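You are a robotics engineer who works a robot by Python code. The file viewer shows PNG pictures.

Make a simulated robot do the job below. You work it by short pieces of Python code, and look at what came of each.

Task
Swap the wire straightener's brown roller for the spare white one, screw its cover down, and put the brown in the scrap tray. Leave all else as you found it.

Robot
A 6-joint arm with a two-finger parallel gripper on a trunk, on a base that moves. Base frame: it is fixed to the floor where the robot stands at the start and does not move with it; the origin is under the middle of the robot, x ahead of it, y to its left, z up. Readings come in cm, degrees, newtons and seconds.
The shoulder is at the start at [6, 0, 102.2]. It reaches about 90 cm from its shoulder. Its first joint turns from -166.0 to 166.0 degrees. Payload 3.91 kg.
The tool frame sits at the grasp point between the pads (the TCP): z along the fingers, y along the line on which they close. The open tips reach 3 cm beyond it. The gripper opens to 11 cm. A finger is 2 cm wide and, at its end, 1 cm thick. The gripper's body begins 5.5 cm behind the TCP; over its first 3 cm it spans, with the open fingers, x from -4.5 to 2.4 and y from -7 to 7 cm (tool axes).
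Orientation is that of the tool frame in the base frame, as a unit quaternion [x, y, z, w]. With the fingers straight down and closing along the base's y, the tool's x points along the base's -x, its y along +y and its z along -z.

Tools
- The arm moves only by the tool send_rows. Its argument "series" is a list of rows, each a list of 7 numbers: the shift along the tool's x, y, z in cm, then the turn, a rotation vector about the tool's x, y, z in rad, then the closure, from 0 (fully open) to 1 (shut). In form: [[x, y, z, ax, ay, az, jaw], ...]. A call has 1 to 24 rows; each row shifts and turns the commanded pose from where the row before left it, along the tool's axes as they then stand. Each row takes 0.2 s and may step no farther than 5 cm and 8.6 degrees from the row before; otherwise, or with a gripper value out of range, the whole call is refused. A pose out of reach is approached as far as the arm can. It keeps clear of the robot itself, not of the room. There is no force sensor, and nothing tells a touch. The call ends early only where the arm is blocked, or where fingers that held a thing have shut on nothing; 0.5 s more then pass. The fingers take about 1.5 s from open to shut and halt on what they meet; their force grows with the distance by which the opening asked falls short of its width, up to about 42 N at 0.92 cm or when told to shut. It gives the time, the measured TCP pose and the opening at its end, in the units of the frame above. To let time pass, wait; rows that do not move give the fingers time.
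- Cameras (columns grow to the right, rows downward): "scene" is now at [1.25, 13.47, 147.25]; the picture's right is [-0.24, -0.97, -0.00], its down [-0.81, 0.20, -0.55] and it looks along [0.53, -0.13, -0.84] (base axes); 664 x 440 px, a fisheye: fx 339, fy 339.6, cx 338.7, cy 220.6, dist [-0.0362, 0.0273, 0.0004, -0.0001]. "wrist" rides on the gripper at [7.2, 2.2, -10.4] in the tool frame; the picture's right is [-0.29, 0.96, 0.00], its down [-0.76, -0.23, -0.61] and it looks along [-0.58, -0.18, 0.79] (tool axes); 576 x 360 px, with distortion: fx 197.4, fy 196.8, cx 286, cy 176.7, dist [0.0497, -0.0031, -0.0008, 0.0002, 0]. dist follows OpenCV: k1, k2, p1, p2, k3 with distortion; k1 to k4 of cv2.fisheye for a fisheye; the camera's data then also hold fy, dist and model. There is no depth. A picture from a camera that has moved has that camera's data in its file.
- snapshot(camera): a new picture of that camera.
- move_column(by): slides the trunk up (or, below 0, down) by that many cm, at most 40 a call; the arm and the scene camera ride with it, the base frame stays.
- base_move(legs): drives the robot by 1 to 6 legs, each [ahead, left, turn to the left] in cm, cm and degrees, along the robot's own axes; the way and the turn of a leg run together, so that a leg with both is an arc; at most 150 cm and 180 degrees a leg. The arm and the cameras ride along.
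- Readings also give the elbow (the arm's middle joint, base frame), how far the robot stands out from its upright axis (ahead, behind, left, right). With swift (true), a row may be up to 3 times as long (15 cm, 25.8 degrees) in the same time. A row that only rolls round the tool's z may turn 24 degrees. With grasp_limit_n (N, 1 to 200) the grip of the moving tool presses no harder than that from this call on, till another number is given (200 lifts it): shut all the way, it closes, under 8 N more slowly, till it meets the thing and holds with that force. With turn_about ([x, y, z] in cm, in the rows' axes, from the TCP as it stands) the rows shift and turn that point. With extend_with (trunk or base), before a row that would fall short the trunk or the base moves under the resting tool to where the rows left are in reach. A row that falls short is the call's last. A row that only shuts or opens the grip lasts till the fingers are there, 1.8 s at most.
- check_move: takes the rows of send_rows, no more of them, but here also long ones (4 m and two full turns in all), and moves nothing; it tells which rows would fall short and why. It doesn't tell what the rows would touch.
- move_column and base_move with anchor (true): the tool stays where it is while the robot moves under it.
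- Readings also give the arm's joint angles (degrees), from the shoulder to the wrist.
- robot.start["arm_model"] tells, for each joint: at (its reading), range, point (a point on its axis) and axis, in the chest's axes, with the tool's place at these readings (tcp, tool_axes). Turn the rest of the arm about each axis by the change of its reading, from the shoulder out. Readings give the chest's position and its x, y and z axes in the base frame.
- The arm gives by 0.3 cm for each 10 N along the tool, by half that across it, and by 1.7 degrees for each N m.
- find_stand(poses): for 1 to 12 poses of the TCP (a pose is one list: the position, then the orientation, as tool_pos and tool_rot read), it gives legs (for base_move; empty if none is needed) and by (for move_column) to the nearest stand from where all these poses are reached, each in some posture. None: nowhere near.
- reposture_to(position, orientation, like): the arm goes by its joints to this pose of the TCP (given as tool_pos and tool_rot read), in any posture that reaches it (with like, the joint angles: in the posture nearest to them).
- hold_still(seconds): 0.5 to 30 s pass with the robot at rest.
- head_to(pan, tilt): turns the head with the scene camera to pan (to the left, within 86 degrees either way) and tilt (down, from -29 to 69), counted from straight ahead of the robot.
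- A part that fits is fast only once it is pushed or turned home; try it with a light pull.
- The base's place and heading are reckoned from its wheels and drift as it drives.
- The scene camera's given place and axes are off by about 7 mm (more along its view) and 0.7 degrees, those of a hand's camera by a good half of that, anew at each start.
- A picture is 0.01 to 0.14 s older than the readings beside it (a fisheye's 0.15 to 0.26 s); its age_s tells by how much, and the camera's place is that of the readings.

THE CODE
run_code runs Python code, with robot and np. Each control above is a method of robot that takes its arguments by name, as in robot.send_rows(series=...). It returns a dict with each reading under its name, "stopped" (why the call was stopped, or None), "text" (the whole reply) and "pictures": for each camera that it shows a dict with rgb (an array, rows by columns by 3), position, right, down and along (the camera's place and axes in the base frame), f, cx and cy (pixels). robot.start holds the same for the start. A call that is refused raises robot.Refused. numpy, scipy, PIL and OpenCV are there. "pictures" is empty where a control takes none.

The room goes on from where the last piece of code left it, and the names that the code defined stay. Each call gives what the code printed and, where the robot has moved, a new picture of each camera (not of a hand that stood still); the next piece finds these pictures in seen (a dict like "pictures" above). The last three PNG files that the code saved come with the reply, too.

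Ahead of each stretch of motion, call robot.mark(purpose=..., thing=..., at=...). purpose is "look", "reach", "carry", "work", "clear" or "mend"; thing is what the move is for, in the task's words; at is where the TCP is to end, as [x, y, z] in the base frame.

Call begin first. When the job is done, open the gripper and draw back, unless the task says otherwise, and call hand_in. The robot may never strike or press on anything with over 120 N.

Request:
begin()

```text
The code runs in /workdir/runs/start0.
time_s: 0.0
tool_pos: [15.88, -39.47, 109.46]
tool_rot: [0.0, 1.0, 0.0, 0.0]
grip_width: 11.0
joint angles: [75.9, 17.1, 0.0, 81.2, 0.0, 81.7, -75.9]
elbow: [7.79, -7.37, 137.93]
trunk travel left (down, up): [-46.2, 12.8]
robot x, y, heading: [-0.1, 0.44, 0.1]
stands out: [29.6, 29.6, 29.6, 46.5]
chest position: [-0.03, 0.02, 102.15]
chest axes: [[1.0, 0.0, 0.0001], [0.0, 1.0, 0.0003], [-0.0001, -0.0003, 1.0]]
head pan, tilt: [-13.6, 56.8]
at 0 s; pictures: scene, wrist
```

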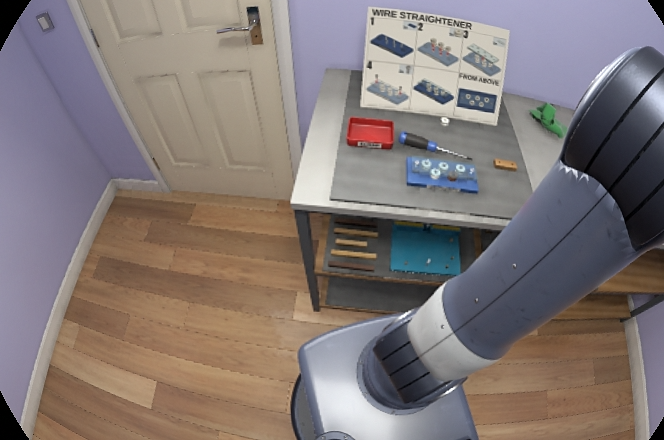

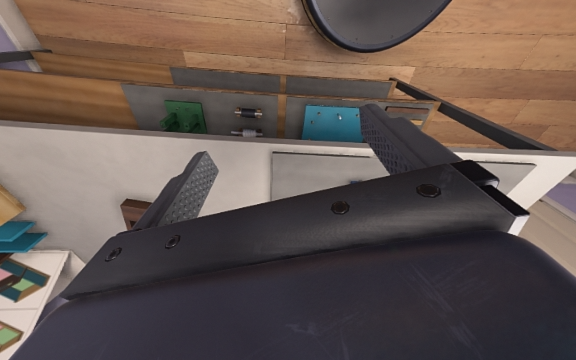

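```python
from PIL import Image
import cv2
print(robot.start.keys())
print(robot.start['text'])
print(robot.start['arm_model'])
p=robot.start['pictures']['scene']
print({k:v for k,v in p.items() if k!='rgb'})
print({k:v for k,v in robot.start['pictures']['wrist'].items() if k!='rgb'})
def crop(p,box,s,name):
    im=Image.fromarray(p['rgb']).crop(box)
    im=im.resize((int(im.width*s),int(im.height*s)),Image.BICUBIC); im.save(name)
crop(p,(350,0,520,130),6,'a.png')
crop(p,(335,105,535,215),5,'b.png')
```

```text
dict_keys(['stopped', 'text', 'time_s', 'tool_pos', 'tool_rot', 'grip_width', 'joint angles', 'elbow', 'trunk travel left (down, up)', 'robot x, y, heading', 'stands out', 'chest position', 'chest axes', 'head pan, tilt', 'pictures', 'arm_model'])
time_s: 0.0
tool_pos: [15.88, -39.47, 109.46]
tool_rot: [0.0, 1.0, 0.0, 0.0]
grip_width: 11.0
joint angles: [75.9, 17.1, 0.0, 81.2, 0.0, 81.7, -75.9]
elbow: [7.79, -7.37, 137.93]
trunk travel left (down, up): [-46.2, 12.8]
robot x, y, heading: [-0.1, 0.44, 0.1]
stands out: [29.6, 29.6, 29.6, 46.5]
chest position: [-0.03, 0.02, 102.15]
chest axes: [[1.0, 0.0, 0.0001], [0.0, 1.0, 0.0003], [-0.0001, -0.0003, 1.0]]
head pan, tilt: [-13.6, 56.8]
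{'at': [75.9, 17.1, 0.0, 81.25, 0.0, 81.65, -75.91], 'range': [[-164.0, 164.0], [-84.0, 118.0], [0.0, 0.0], [2.0, 152.0], [-164.0, 164.0], [-115.0, 115.0], [-172.0, 172.0]], 'point': [[6.01, 0.03, -16.55], [6.01, 0.03, 0.02], [6.79, -3.08, 10.45], [7.92, -7.55, 35.69], [10.41, -17.45, 31.17], [15.91, -39.38, 27.86], [15.91, -39.38, 20.86]], 'axis': [[-0.0001, -0.0003, -1.0], [0.9699, 0.2436, -0.0002], [0.0, 0.0, 0.0], [0.9699, 0.2436, -0.0002], [0.241, -0.9597, -0.1448], [0.9699, 0.2436, -0.0002], [-0.0001, -0.0004, -1.0]], 'slides': [False, False, False, False, False, False, False], 'tcp': [15.91, -39.39, 7.36], 'tool_axes': [[-1.0, -0.0001, 0.0001], [-0.0001, 1.0, -0.0004], [-0.0001, -0.0004, -1.0]]}
{'position': array([  1.25,  13.47, 147.25]), 'right': array([-2.355e-01, -9.719e-01, -3.000e-04]), 'down': array([-0.8134,  0.1972, -0.5473]), 'along': array([ 0.5319, -0.1286, -0.837 ]), 'f': 339.0, 'cx': 338.7, 'cy': 220.6, 'fy': 339.6, 'dist': array([-0.0362,  0.0273,  0.0004, -0.0001]), 'model': 'fisheye', 'age_s': 0.212}
{'position': array([  8.65, -37.23, 119.98]), 'right': array([0.2885, 0.9575, 0.0021]), 'down': array([ 0.7597, -0.2302,  0.6082]), 'along': array([ 0.5828, -0.1738, -0.7938]), 'f': 197.4, 'cx': 286.0, 'cy': 176.7, 'fy': 196.8, 'dist': array([ 0.0497, -0.0031, -0.0008,  0.0002,  0.    ]), 'model': 'radial', 'age_s': 0.121}
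at 0 s; pictures: a.png, b.png
```

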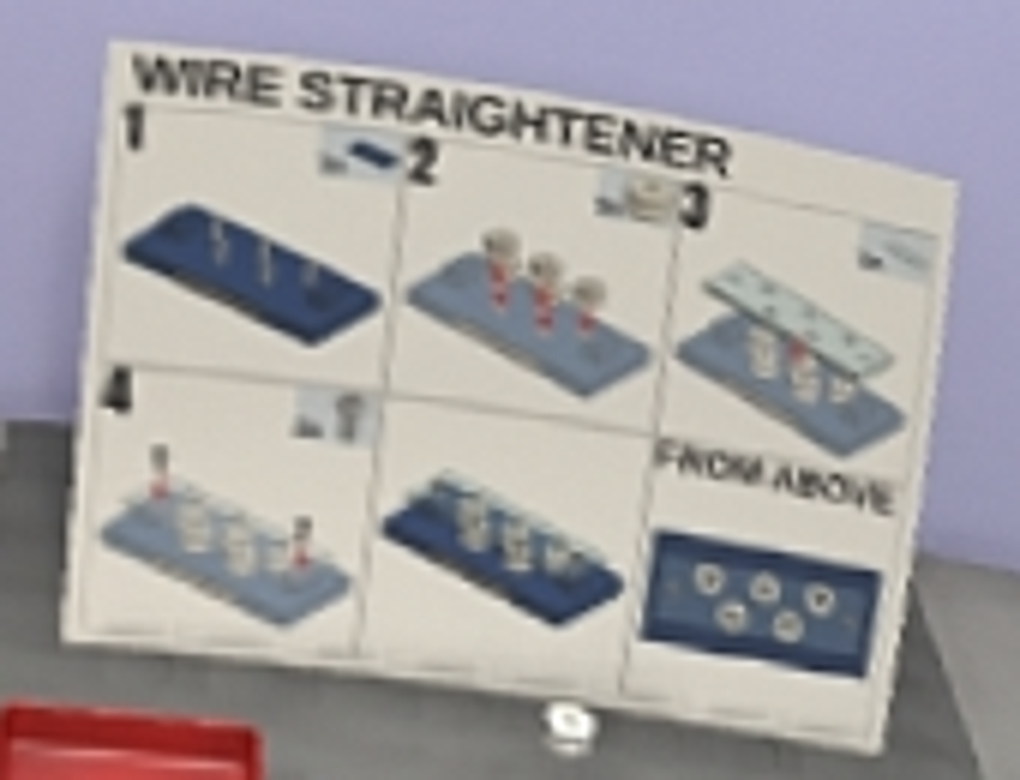

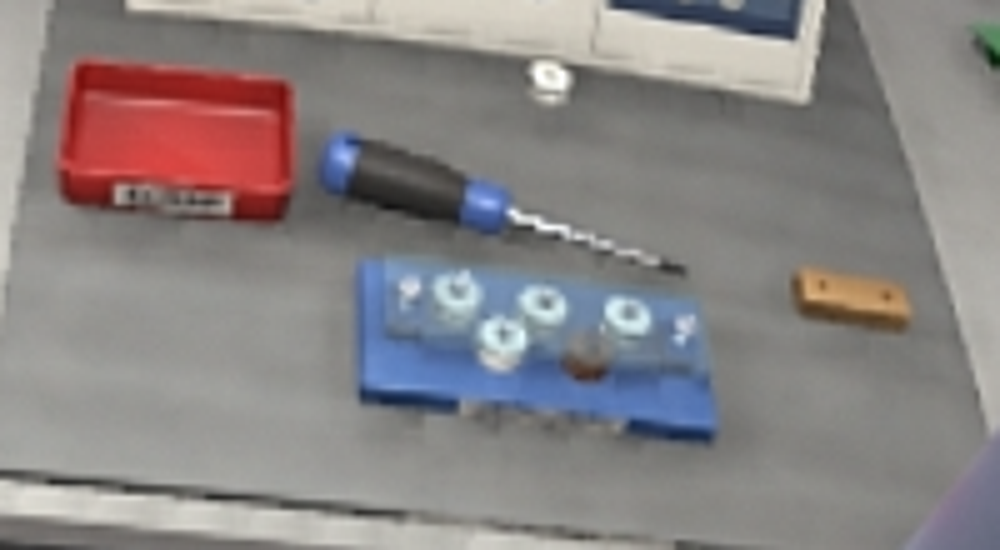

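```python
from scipy.spatial.transform import Rotation as Rot
from PIL import ImageDraw
def Kmat(p): return np.array([[p['f'],0,p['cx']],[0,p['fy'],p['cy']],[0,0,1.]])
def Rcam(p): return np.stack([p['right'],p['down'],p['along']],1)
def ray(p,u,v):
    pt=np.array([[[u,v]]],float)
    if p['model']=='fisheye': n=cv2.fisheye.undistortPoints(pt,Kmat(p),np.array(p['dist'],float))[0,0]
    else: n=cv2.undistortPointsIter(pt,Kmat(p),np.array(p['dist'],float),None,None,(3,100,1e-9))[0,0]
    d=Rcam(p)@np.array([n[0],n[1],1.]); return np.array(p['position'],float),d/np.linalg.norm(d)
def onz(p,u,v,z):
    o,d=ray(p,u,v); return o+d*(z-o[2])/d[2]
def proj(p,X):
    X=np.atleast_2d(np.array(X,float)); c=np.linalg.solve(Rcam(p),(X-p['position']).T).T
    if p['model']=='fisheye': r=cv2.fisheye.projectPoints(c.reshape(-1,1,3),np.zeros(3),np.zeros(3),Kmat(p),np.array(p['dist'],float))[0]
    else: r=cv2.projectPoints(c.reshape(-1,1,3),np.zeros(3),np.zeros(3),Kmat(p),np.array(p['dist'],float))[0]
    return r.reshape(-1,2)
def tri(obs):
    A=np.zeros((3,3));b=np.zeros(3);rs=[]
    for p,u,v in obs:
        o,d=ray(p,u,v);M=np.eye(3)-np.outer(d,d);A+=M;b+=M@o;rs.append((o,M))
    X=np.linalg.solve(A,b); return X,[round(float(np.linalg.norm(M@(X-o))),3) for o,M in rs]
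def crop(p,box,s,name,grid=10,marks=None):
    rgb=p['rgb'] if isinstance(p,dict) else p
    im=Image.fromarray(np.clip(rgb,0,255).astype(np.uint8)).crop(box)
    im=im.resize((int(im.width*s),int(im.height*s)),Image.BICUBIC)
    d=ImageDraw.Draw(im)
    if grid:
        for u in range((box[0]//grid+1)*grid,box[2],grid):
            x=(u-box[0]+.5)*s; d.line([x,0,x,6],fill='yellow'); d.text((x-8,7),str(u),fill='yellow')
        for v in range((box[1]//grid+1)*grid,box[3],grid):
            y=(v-box[1]+.5)*s; d.line([0,y,6,y],fill='yellow'); d.text((8,y-5),str(v),fill='yellow')
    if marks is not None:
        for u,v in marks:
            x=(u-box[0]+.5)*s;y=(v-box[1]+.5)*s; d.line([x-4,y,x+4,y],fill='red'); d.line([x,y-4,x,y+4],fill='red')
    im.save(name)
np.set_printoptions(precision=3,suppress=True)
S0=robot.start['pictures']['scene'];W0=robot.start['pictures']['wrist']
print(tri([(S0,331,199),(W0,534,165)]))
print(tri([(S0,291,204),(W0,574,152)]))
crop(W0,(400,100,576,220),5,'a.png')
crop(S0,(280,160,400,240),7,'b.png')
```

```text
(array([46.73 ,  4.291, 84.79 ]), [0.321, 0.321])
(array([48.779, 13.586, 82.17 ]), [0.904, 0.904])
at 0 s; pictures: a.png, b.png
```

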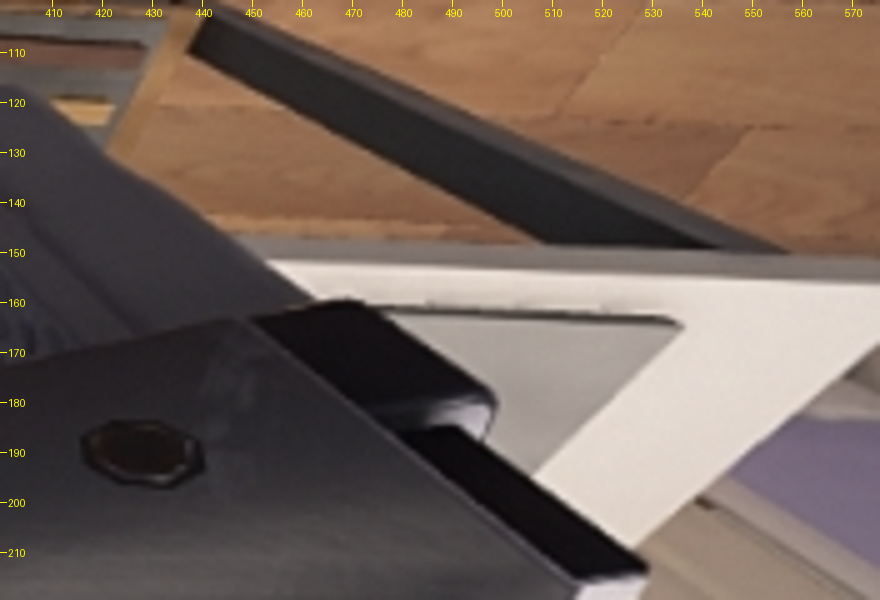

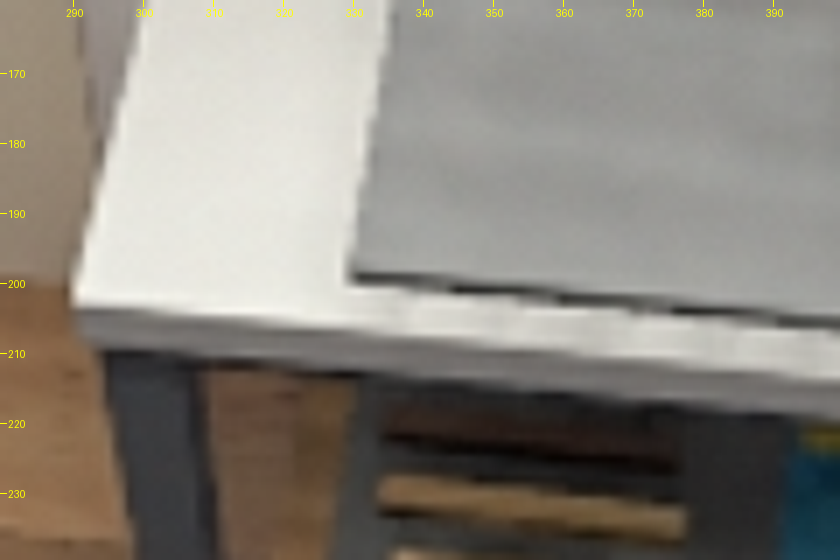

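```python
print(tri([(S0,329.5,198),(W0,536,164.6)]))
for n,(u,v,z) in dict(matFL=(329.5,198,85),matF2=(510,218,85),tabFL=(290,202,84.7),tray=(371,132,86),white=(445,120,87),hand0=(400,136,86.5),hand1=(436,147,86.5),tip=(472,159,86),
   baseFL=(407.5,183,86),baseFR=(478,190,86),baseBL=(407,157,86),scrL=(417,163,89),scrR=(472,170,89),brown=(452.5,175,88),blockL=(499.5,162,86.5),blockR=(512.5,164.5,86.5),sheetL=(360,107,85),sheetR=(497,125,85)).items():
    print(n,onz(S0,u,v,z))
ims=[robot.snapshot(camera='scene')['pictures']['scene'] for i in range(6)]
print([np.abs(i['rgb'].astype(float)-ims[0]['rgb']).mean() for i in ims])
av=np.mean([i['rgb'] for i in ims],0)
crop(av,(395,110,525,205),8,'a.png')
```

```text
(array([46.867,  4.611, 84.852]), [0.467, 0.467])
matFL [47.328  4.502 85.   ]
matF2 [ 31.705 -36.839  85.   ]
tabFL [48.623 13.575 84.7  ]
tray [ 65.803 -11.107  86.   ]
white [ 65.903 -33.671  87.   ]
hand0 [ 62.176 -18.107  86.5  ]
hand1 [ 56.335 -26.304  86.5  ]
tip [ 50.804 -34.98   86.   ]
baseFL [ 46.681 -14.349  86.   ]
baseFR [ 40.824 -31.435  86.   ]
baseBL [ 54.814 -17.343  86.   ]
scrL [ 49.816 -17.537  89.   ]
scrR [ 44.946 -30.734  89.   ]
brown [ 45.196 -25.462  88.   ]
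blockL [ 47.965 -42.515  86.5  ]
blockR [ 46.424 -46.268  86.5  ]
sheetL [ 78.443 -11.723  85.   ]
sheetR [ 63.662 -52.272  85.   ]
[np.float64(0.0), np.float64(0.823221294267981), np.float64(0.8228037148594377), np.float64(0.8239229645856152), np.float64(0.8246793994158452), np.float64(0.8238624954362906)]
at 0 s; pictures: a.png
```

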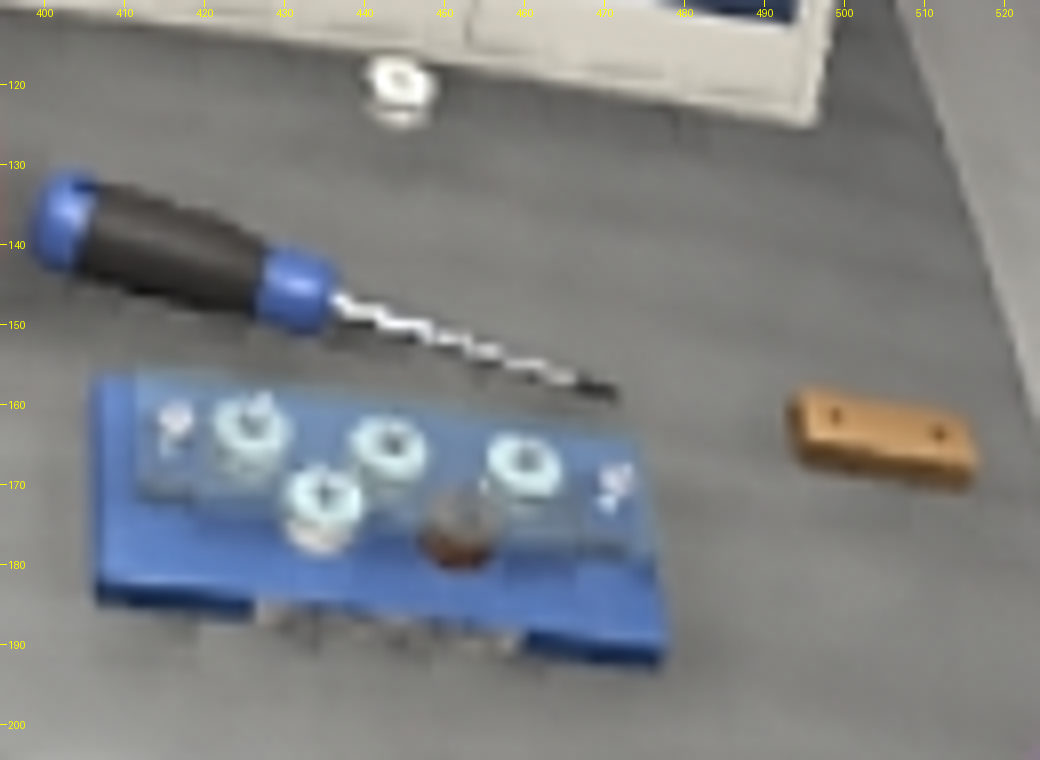

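```python
from scipy.spatial.transform import Slerp
import pickle
def Rdown(h):
    a=np.radians(h); x=np.array([np.cos(a),np.sin(a),0]); z=np.array([0,0,-1.]); return Rot.from_matrix(np.stack([x,np.cross(z,x),z],1))
cur={'p':np.array(robot.start['tool_pos'],float),'R':Rot.from_quat(robot.start['tool_rot']),'jaw':0.0}
last=robot.start
def jaw_for(w): return float(np.clip(1-w/11.0,0,1))
def rows_from(poses,p0=None,R0=None):
    p=cur['p'] if p0 is None else p0; R=cur['R'] if R0 is None else R0; rows=[]
    for (q,Q,j) in poses:
        rows.append([*map(float,R.inv().apply(q-p)),*map(float,(R.inv()*Q).as_rotvec()),float(j)]); p,R=q,Q
    return rows
def seg(p0,R0,j0,p1,R1,j1,step=4.0,deg=8.0,n=None):
    p1=np.array(p1,float); rv=(R0.inv()*R1).as_rotvec()
    if n is None: n=max(1,int(np.ceil(np.linalg.norm(p1-p0)/step-1e-9)),int(np.ceil(np.degrees(np.linalg.norm(rv))/deg-1e-9)))
    return [(p0+(p1-p0)*i/n,R0*Rot.from_rotvec(rv*i/n),j1) for i in range(1,n+1)]
def show(r):
    Rm=Rot.from_quat(r['tool_rot']); x=Rm.apply([1,0,0])
    print('t',r['time_s'],'pos',r['tool_pos'],'err',np.array(r['tool_pos'])-cur['p'],'roterr',np.degrees((Rm*cur['R'].inv()).as_rotvec()),'hd %.1f'%(np.degrees(np.arctan2(x[1],x[0]))%360),'w',r['grip_width'],'q',r['joint angles'],'stop',r['stopped'])
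def run(poses,quiet=False,**kw):
    global last
    for i in range(0,len(poses),24):
        ch=poses[i:i+24]
        r=robot.send_rows(series=rows_from(ch),**kw); last=r
        cur['p'],cur['R'],cur['jaw']=ch[-1]
        if r['stopped']:
            print(r['text']); break
    if not quiet: show(r)
    return r
def path(wps):
    p,R,j=cur['p'],cur['R'],cur['jaw']; out=[]
    for w in wps:
        p1=np.array(w.get('p',p),float); R1=w.get('R',R); j1=w.get('jaw',j)
        out+=seg(p,R,j,p1,R1,j1,w.get('step',4.0),w.get('deg',8.0),w.get('n')); p,R,j=p1,R1,j1
    return out
def go(kw={},**w): return run(path([w]),**kw)
V={}
def snap(name,cam='wrist',n=4):
    rs=[robot.snapshot(camera=cam) for i in range(n)]
    p=dict(rs[-1]['pictures'][cam]); p['rgb']=np.mean([r['pictures'][cam]['rgb'] for r in rs],0).round().astype(np.uint8)
    p['tp']=np.array(rs[-1].get('tool_pos',last['tool_pos']),float); p['tq']=np.array(rs[-1].get('tool_rot',last['tool_rot']),float); p['cp']=cur['p'].copy(); p['cq']=cur['R'].as_quat()
    V[name]=p; return p
W0['tp']=cur['p'].copy();W0['tq']=cur['R'].as_quat()
P=path([dict(p=[44,-26,104],R=Rdown(200))])
print(robot.check_move(series=rows_from(P))['text'])
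robot.mark(purpose='reach',thing="wire straightener's cover screws",at=[44,-26,104])
r=run(P); print(r['text'])
snap('w1'); snap('s1','scene')
crop(V['w1'],(0,0,576,240),2.5,'a.png',grid=50)
```

```text
every row is in reach
t 2.8 pos [43.95, -25.88, 104.1] err [-0.05  0.12  0.1 ] roterr [-0.04   0.226 -0.19 ] hd 199.8 w 11.0 q [34.4, 27.6, 0.0, 76.7, -0.1, 75.8, -54.1] stop None
time_s: 2.8
tool_pos: [43.95, -25.88, 104.1]
tool_rot: [-0.172, 0.985, 0.0, -0.002]
grip_width: 11.0
joint angles: [34.4, 27.6, 0.0, 76.7, -0.1, 75.8, -54.1]
elbow: [17.71, -7.86, 135.8]
joints allow a turn about the tool's z of: [220.0, -110.0]
trunk travel left (down, up): [-46.2, 12.8]
robot x, y, heading: [-0.1, 0.44, 0.1]
stands out: [49.4, 29.6, 29.6, 33.0]
chest position: [0.02, -0.08, 102.11]
chest axes: [[1.0, 0.0, -0.0005], [0.0, 1.0, 0.0001], [0.0005, -0.0001, 1.0]]
head pan, tilt: [-13.6, 56.8]
at 3 s; pictures: scene, wrist, a.png
```

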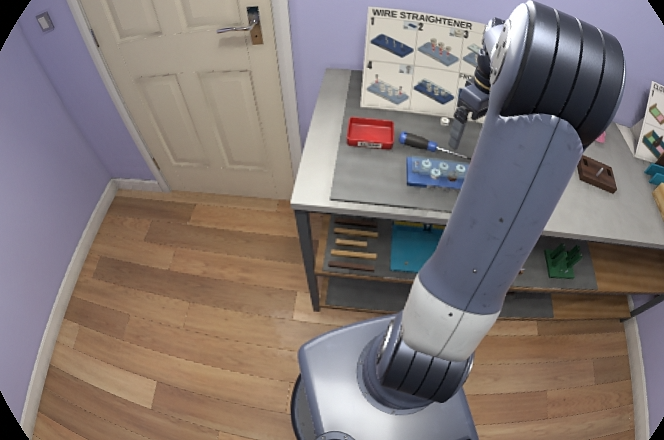

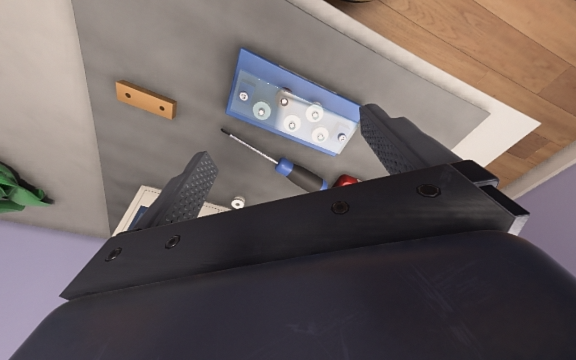

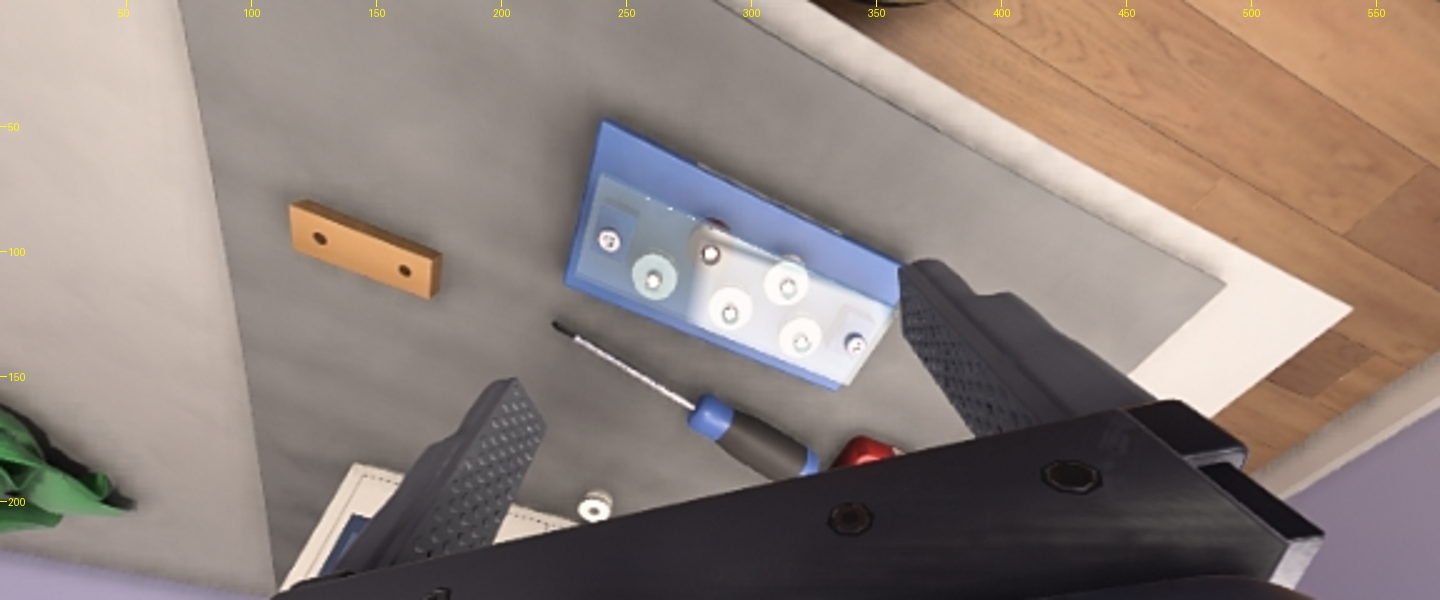

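```python
w=V['w1']
crop(w,(210,40,370,170),7,'a.png')
crop(w,(212,80,262,145),16,'b.png')
for n,o in dict(mat=[(S0,329.5,198),(w,490,113)],hole1=[(S0,499,161.4),(w,161,107.6)],hole2=[(S0,511.8,163.7),(w,127.3,94.8)],scrR=[(S0,471.5,169.3),(w,243.3,95.6)],scrL=[(S0,416.4,162),(w,342,137.8)],white=[(S0,444.4,119.5),(w,237,204)],tip=[(S0,471.8,158.8),(w,220.5,129)]).items(): print(n,tri(o))
```

```text
mat (array([46.512,  4.345, 84.957]), [0.713, 0.713])
hole1 (array([ 46.214, -41.281,  88.655]), [0.789, 0.789])
hole2 (array([ 44.507, -44.208,  89.372]), [0.673, 0.673])
scrR (array([ 44.037, -30.697,  89.635]), [0.809, 0.809])
scrL (array([ 49.299, -17.563,  89.016]), [0.693, 0.693])
white (array([ 68.399, -35.585,  84.095]), [0.596, 0.596])
tip (array([ 50.191, -35.376,  85.957]), [0.8, 0.8])
at 3 s; pictures: a.png, b.png
```

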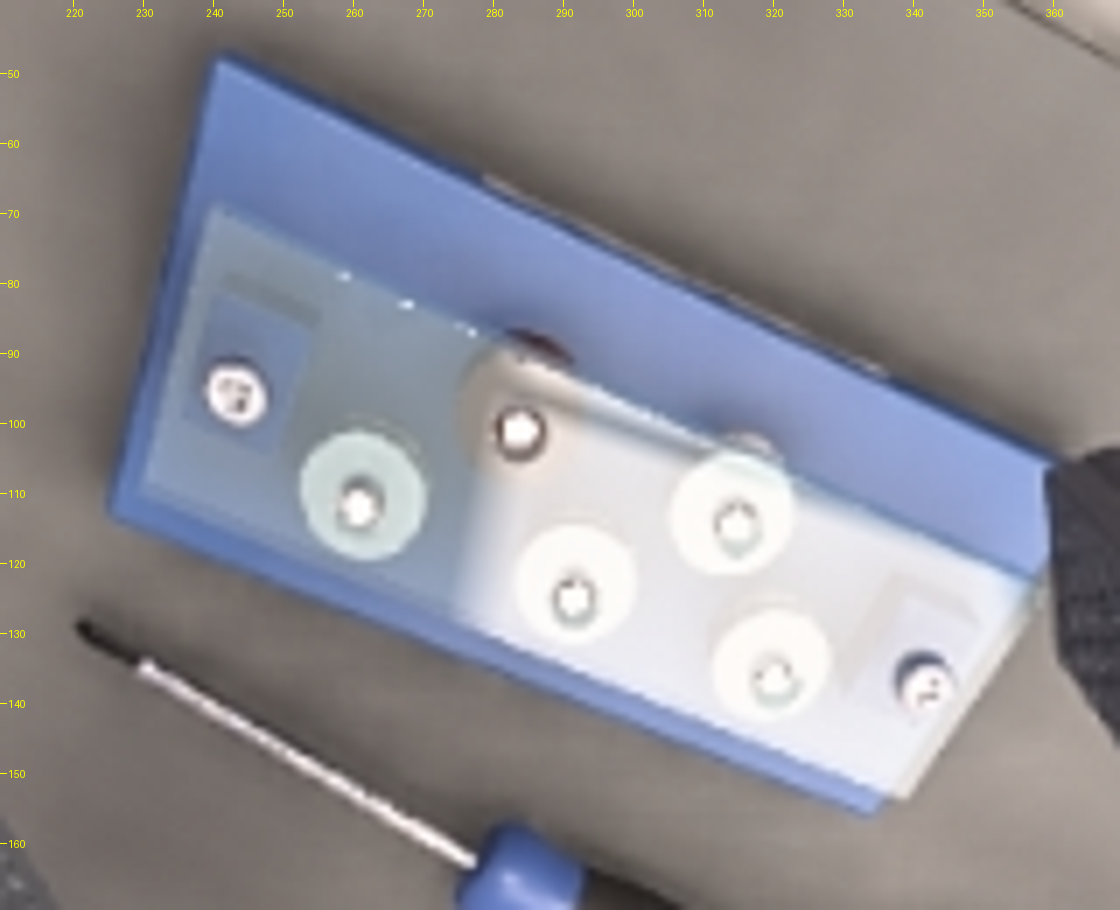

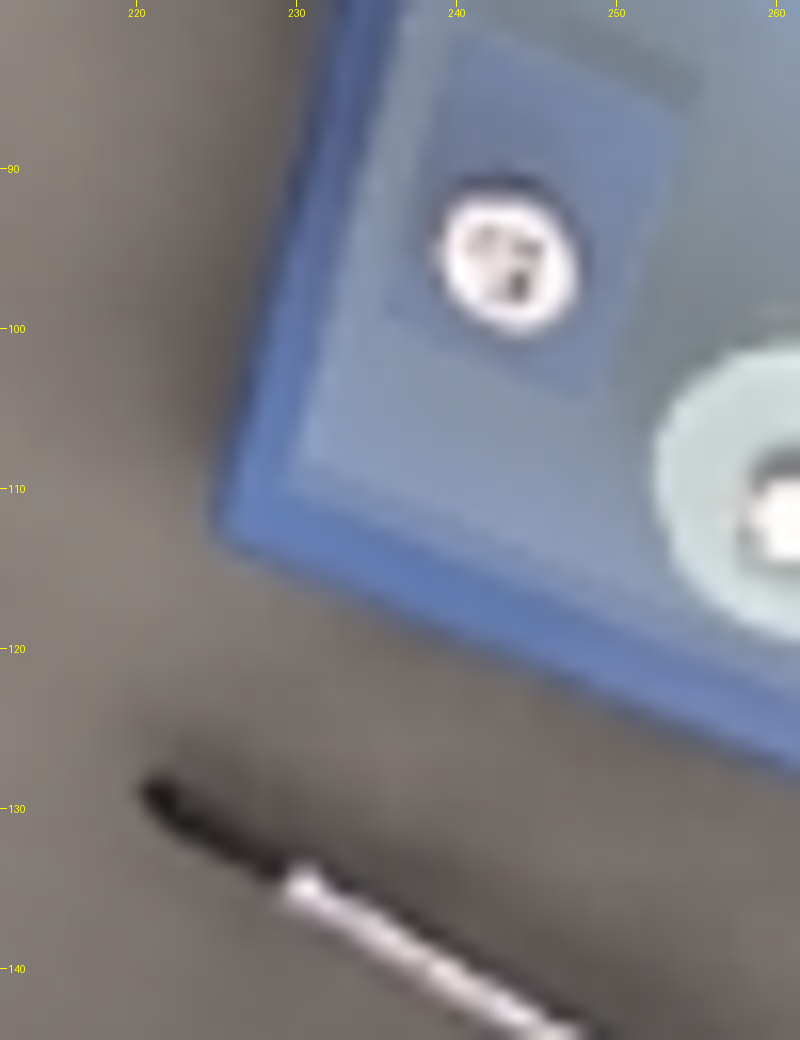

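```python
robot.mark(purpose='reach',thing="wire straightener's cover screws",at=[48,-25,95])
r=go(p=[48,-25,95],R=Rdown(245))
w=snap('w2'); snap('s2','scene')
crop(w,(0,0,576,240),2.5,'a.png',grid=50)
crop(w,(200,0,400,200),5,'b.png')
```

```text
t 4.6 pos [47.97, -24.88, 95.12] err [-0.03  0.12  0.12] roterr [-0.316  0.07  -0.163] hd 244.8 w 11.0 q [30.6, 37.6, 0.0, 78.1, -0.2, 64.3, -95.4] stop None
at 5 s; pictures: scene, wrist, a.png, b.png
```

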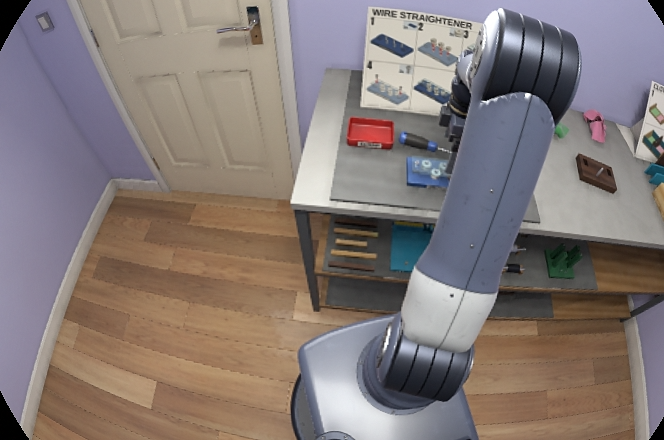

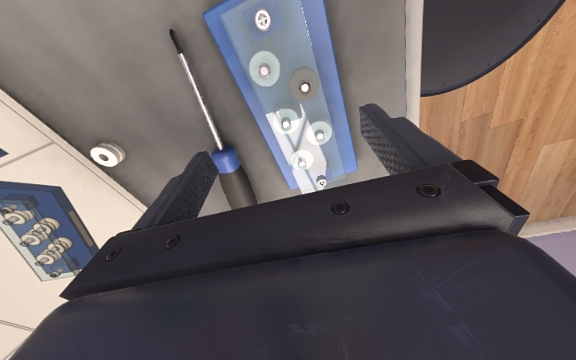

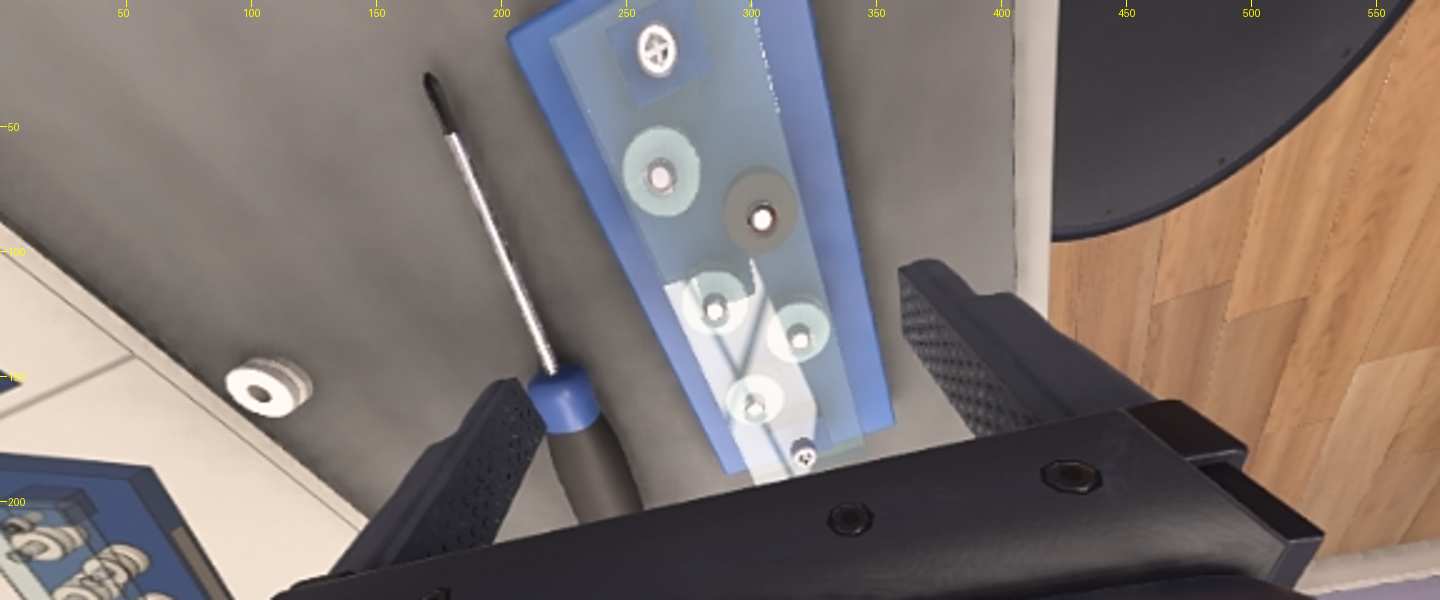

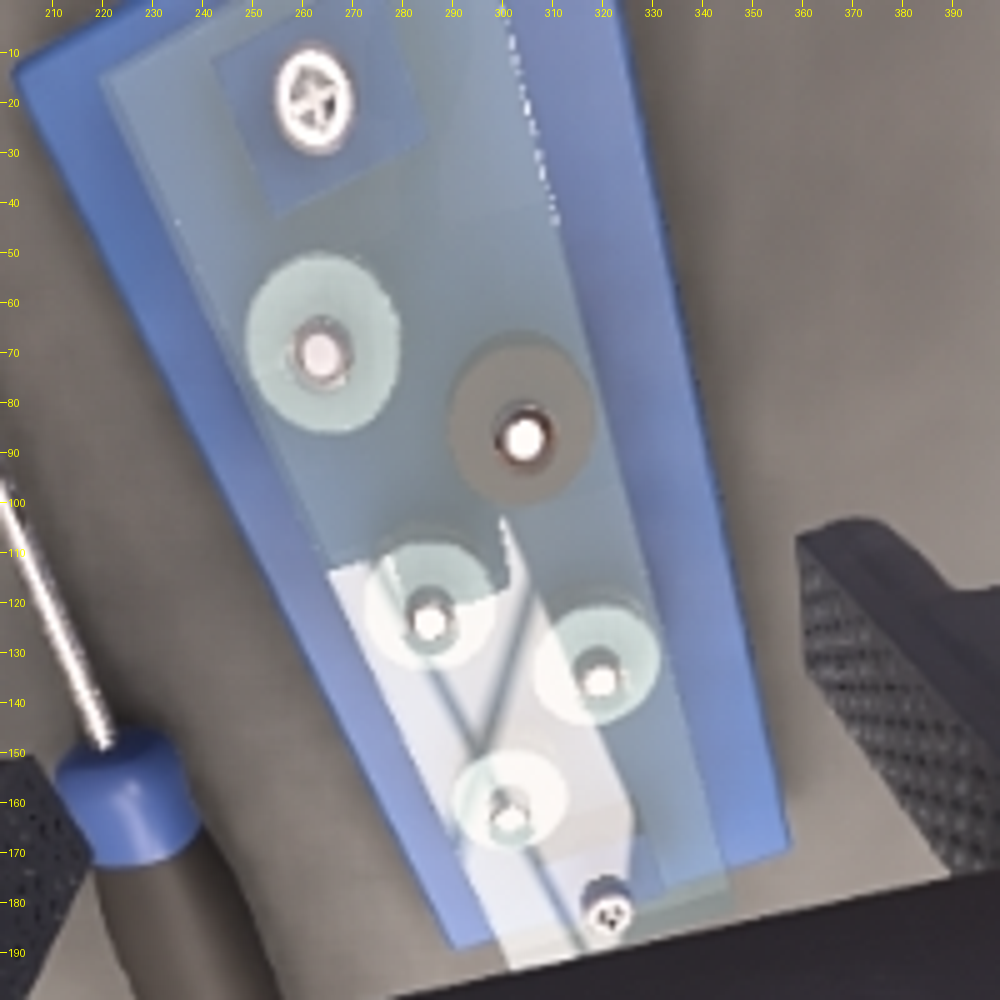

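```python
w1,w2=V['w1'],V['w2']
F=dict(scrR=[('w1',243.2,96.0),('w2',262.3,19.2)],scrL=[('w1',342.0,138.0),('w2',321.2,182.5)],
 pinR=[('w1',260.6,111.8),('w2',263.7,70.3)],pinB=[('w1',283.6,101.0),('w2',304.3,87.3)],pinM=[('w1',291.5,124.9),('w2',285.4,123.4)],pinF=[('w1',314.8,114.6),('w2',319.6,135.4)],pinL=[('w1',319.9,136.3),('w2',301.2,162.6)],
 bBR=[('w1',224.5,112.5),('w2',201.8,14.0)],bBL=[('w1',334.2,155.9),('w2',290.2,189.3)],tip=[('w1',220.3,128.6),('w2',170.3,28.0)],white=[('w1',237,203.8),('w2',103.2,156.8)])
for n,o in F.items(): print(n,tri([(V[k],u,v) for k,u,v in o]))
crop(w2,(305,165,340,198),24,'a.png',grid=5)
crop(w2,(245,2,280,37),24,'b.png',grid=5)
crop(w2,(0,130,140,290),6,'c.png')
```

```text
scrR (array([ 44.125, -31.757,  87.116]), [0.053, 0.053])
scrL (array([ 49.175, -17.584,  88.239]), [0.179, 0.179])
pinR (array([ 46.424, -29.531,  86.354]), [0.053, 0.053])
pinB (array([ 44.608, -26.297,  86.932]), [0.064, 0.064])
pinM (array([ 47.968, -24.996,  86.944]), [0.106, 0.106])
pinF (array([ 46.197, -21.849,  87.207]), [0.098, 0.098])
pinL (array([ 49.506, -20.623,  87.273]), [0.182, 0.182])
bBR (array([ 48.089, -35.799,  82.741]), [0.007, 0.007])
bBL (array([ 53.983, -17.232,  85.362]), [0.22, 0.22])
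tip (array([ 51.766, -37.614,  80.778]), [0.065, 0.065])
white (array([ 63.768, -34.553,  87.923]), [0.202, 0.202])
at 5 s; pictures: a.png, b.png, c.png
```

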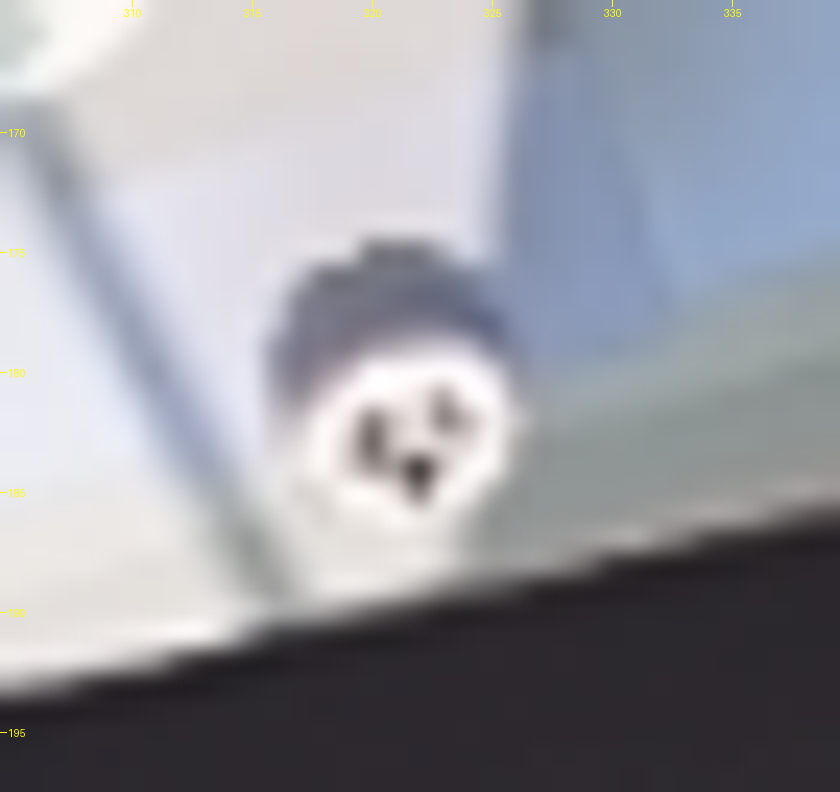

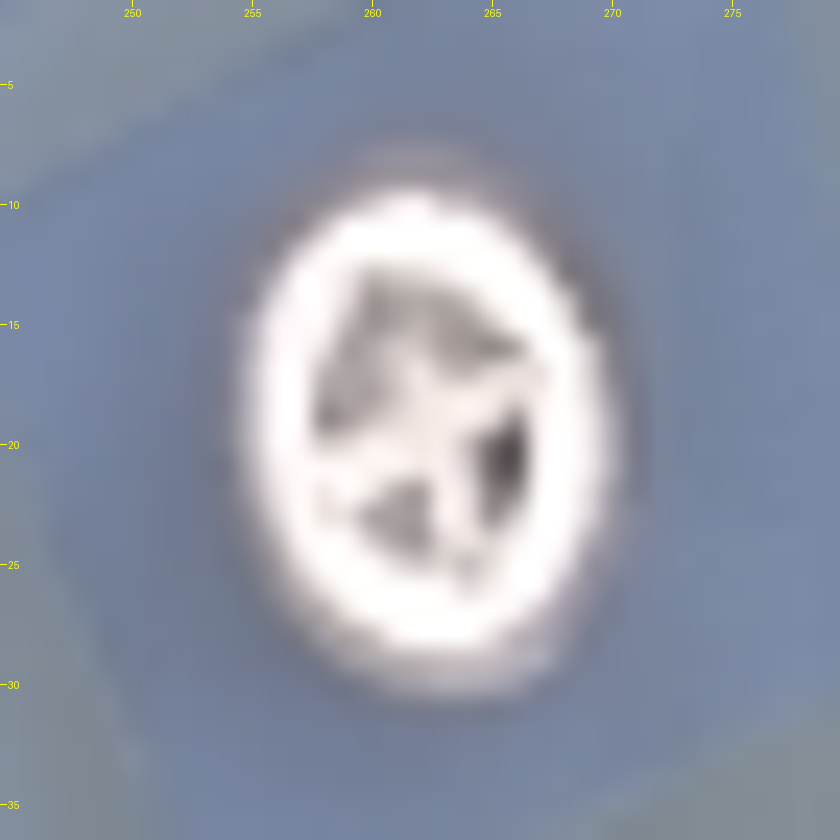

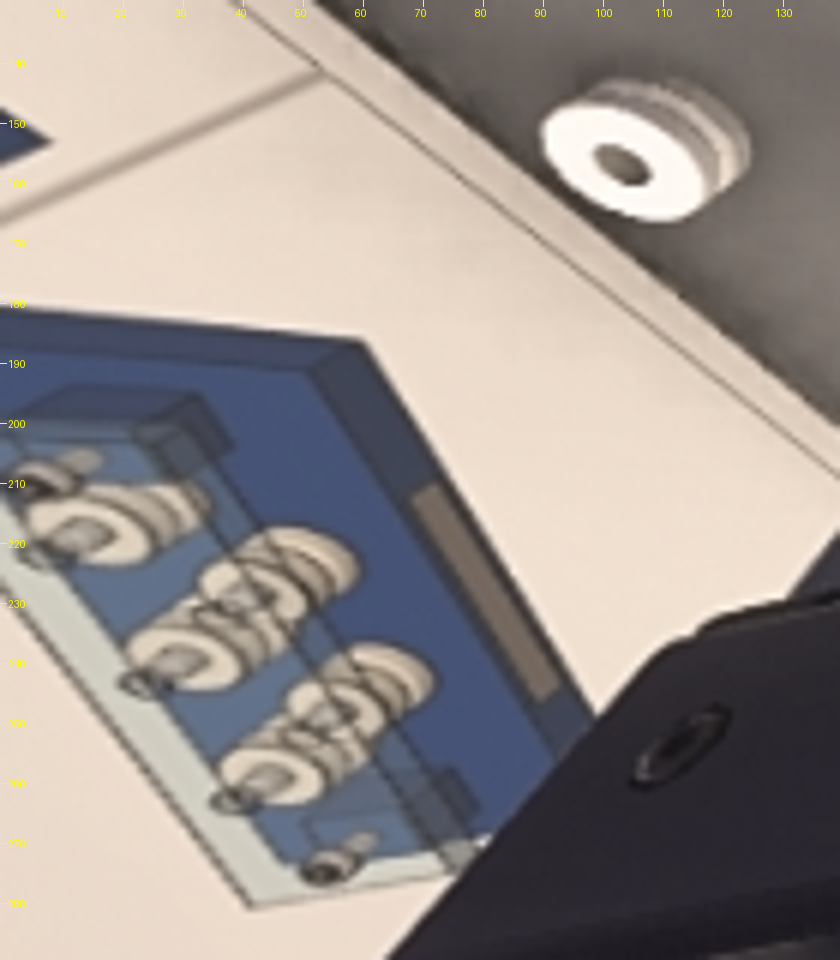

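```python
V['w0']=W0; V['s0']=S0
for k in ['w0','w1','w2']:
    p=V[k]; R=Rot.from_quat(p['tq']); print(k,R.inv().apply(p['position']-p['tp']),(R.inv().as_matrix()@Rcam(p)).T.round(4).tolist())
r=robot.snapshot(camera='wrist'); print(r['text'], r.keys())
g=lambda p:255*(p['rgb']/255.)**0.6
crop(g(V['w1']),(130,140,230,235),9,'a.png')
crop(g(V['w1']),(345,90,475,185),9,'b.png')
crop(V['s1'],(430,40,510,170),7,'c.png')
def toolpts(p,X): return p['tp']+Rot.from_quat(p['tq']).apply(X)
for X in [[1,5.5,3],[-1,5.5,3],[1,-5.5,3],[-1,-5.5,3],[1,6.5,3],[1,-6.5,3],[0,0,0],[0,0,3]]: print(X,proj(V['w1'],toolpts(V['w1'],X)))
```

```text
w0 [  7.23   2.24 -10.52] [[-0.2885, 0.9575, -0.0021], [-0.7597, -0.2302, -0.6082], [-0.5828, -0.1738, 0.7938]]
w1 [  7.244   2.113 -10.53 ] [[-0.2928, 0.9562, 0.0019], [-0.7602, -0.2316, -0.607], [-0.58, -0.1791, 0.7947]]
w2 [  7.31    2.137 -10.392] [[-0.2888, 0.9574, -0.002], [-0.7585, -0.2301, -0.6095], [-0.584, -0.1745, 0.7928]]
taken dict_keys(['stopped', 'text', 'taken', 'pictures'])
[1, 5.5, 3] [[359.896 115.179]]
[-1, 5.5, 3] [[361.777 140.353]]
[1, -5.5, 3] [[217.503 155.249]]
[-1, -5.5, 3] [[229.228 174.556]]
[1, 6.5, 3] [[375.253 110.725]]
[1, -6.5, 3] [[206.194 158.333]]
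[0, 0, 0] [[287.829 170.693]]
[0, 0, 3] [[287.619 148.215]]
at 5 s; pictures: a.png, b.png, c.png
```

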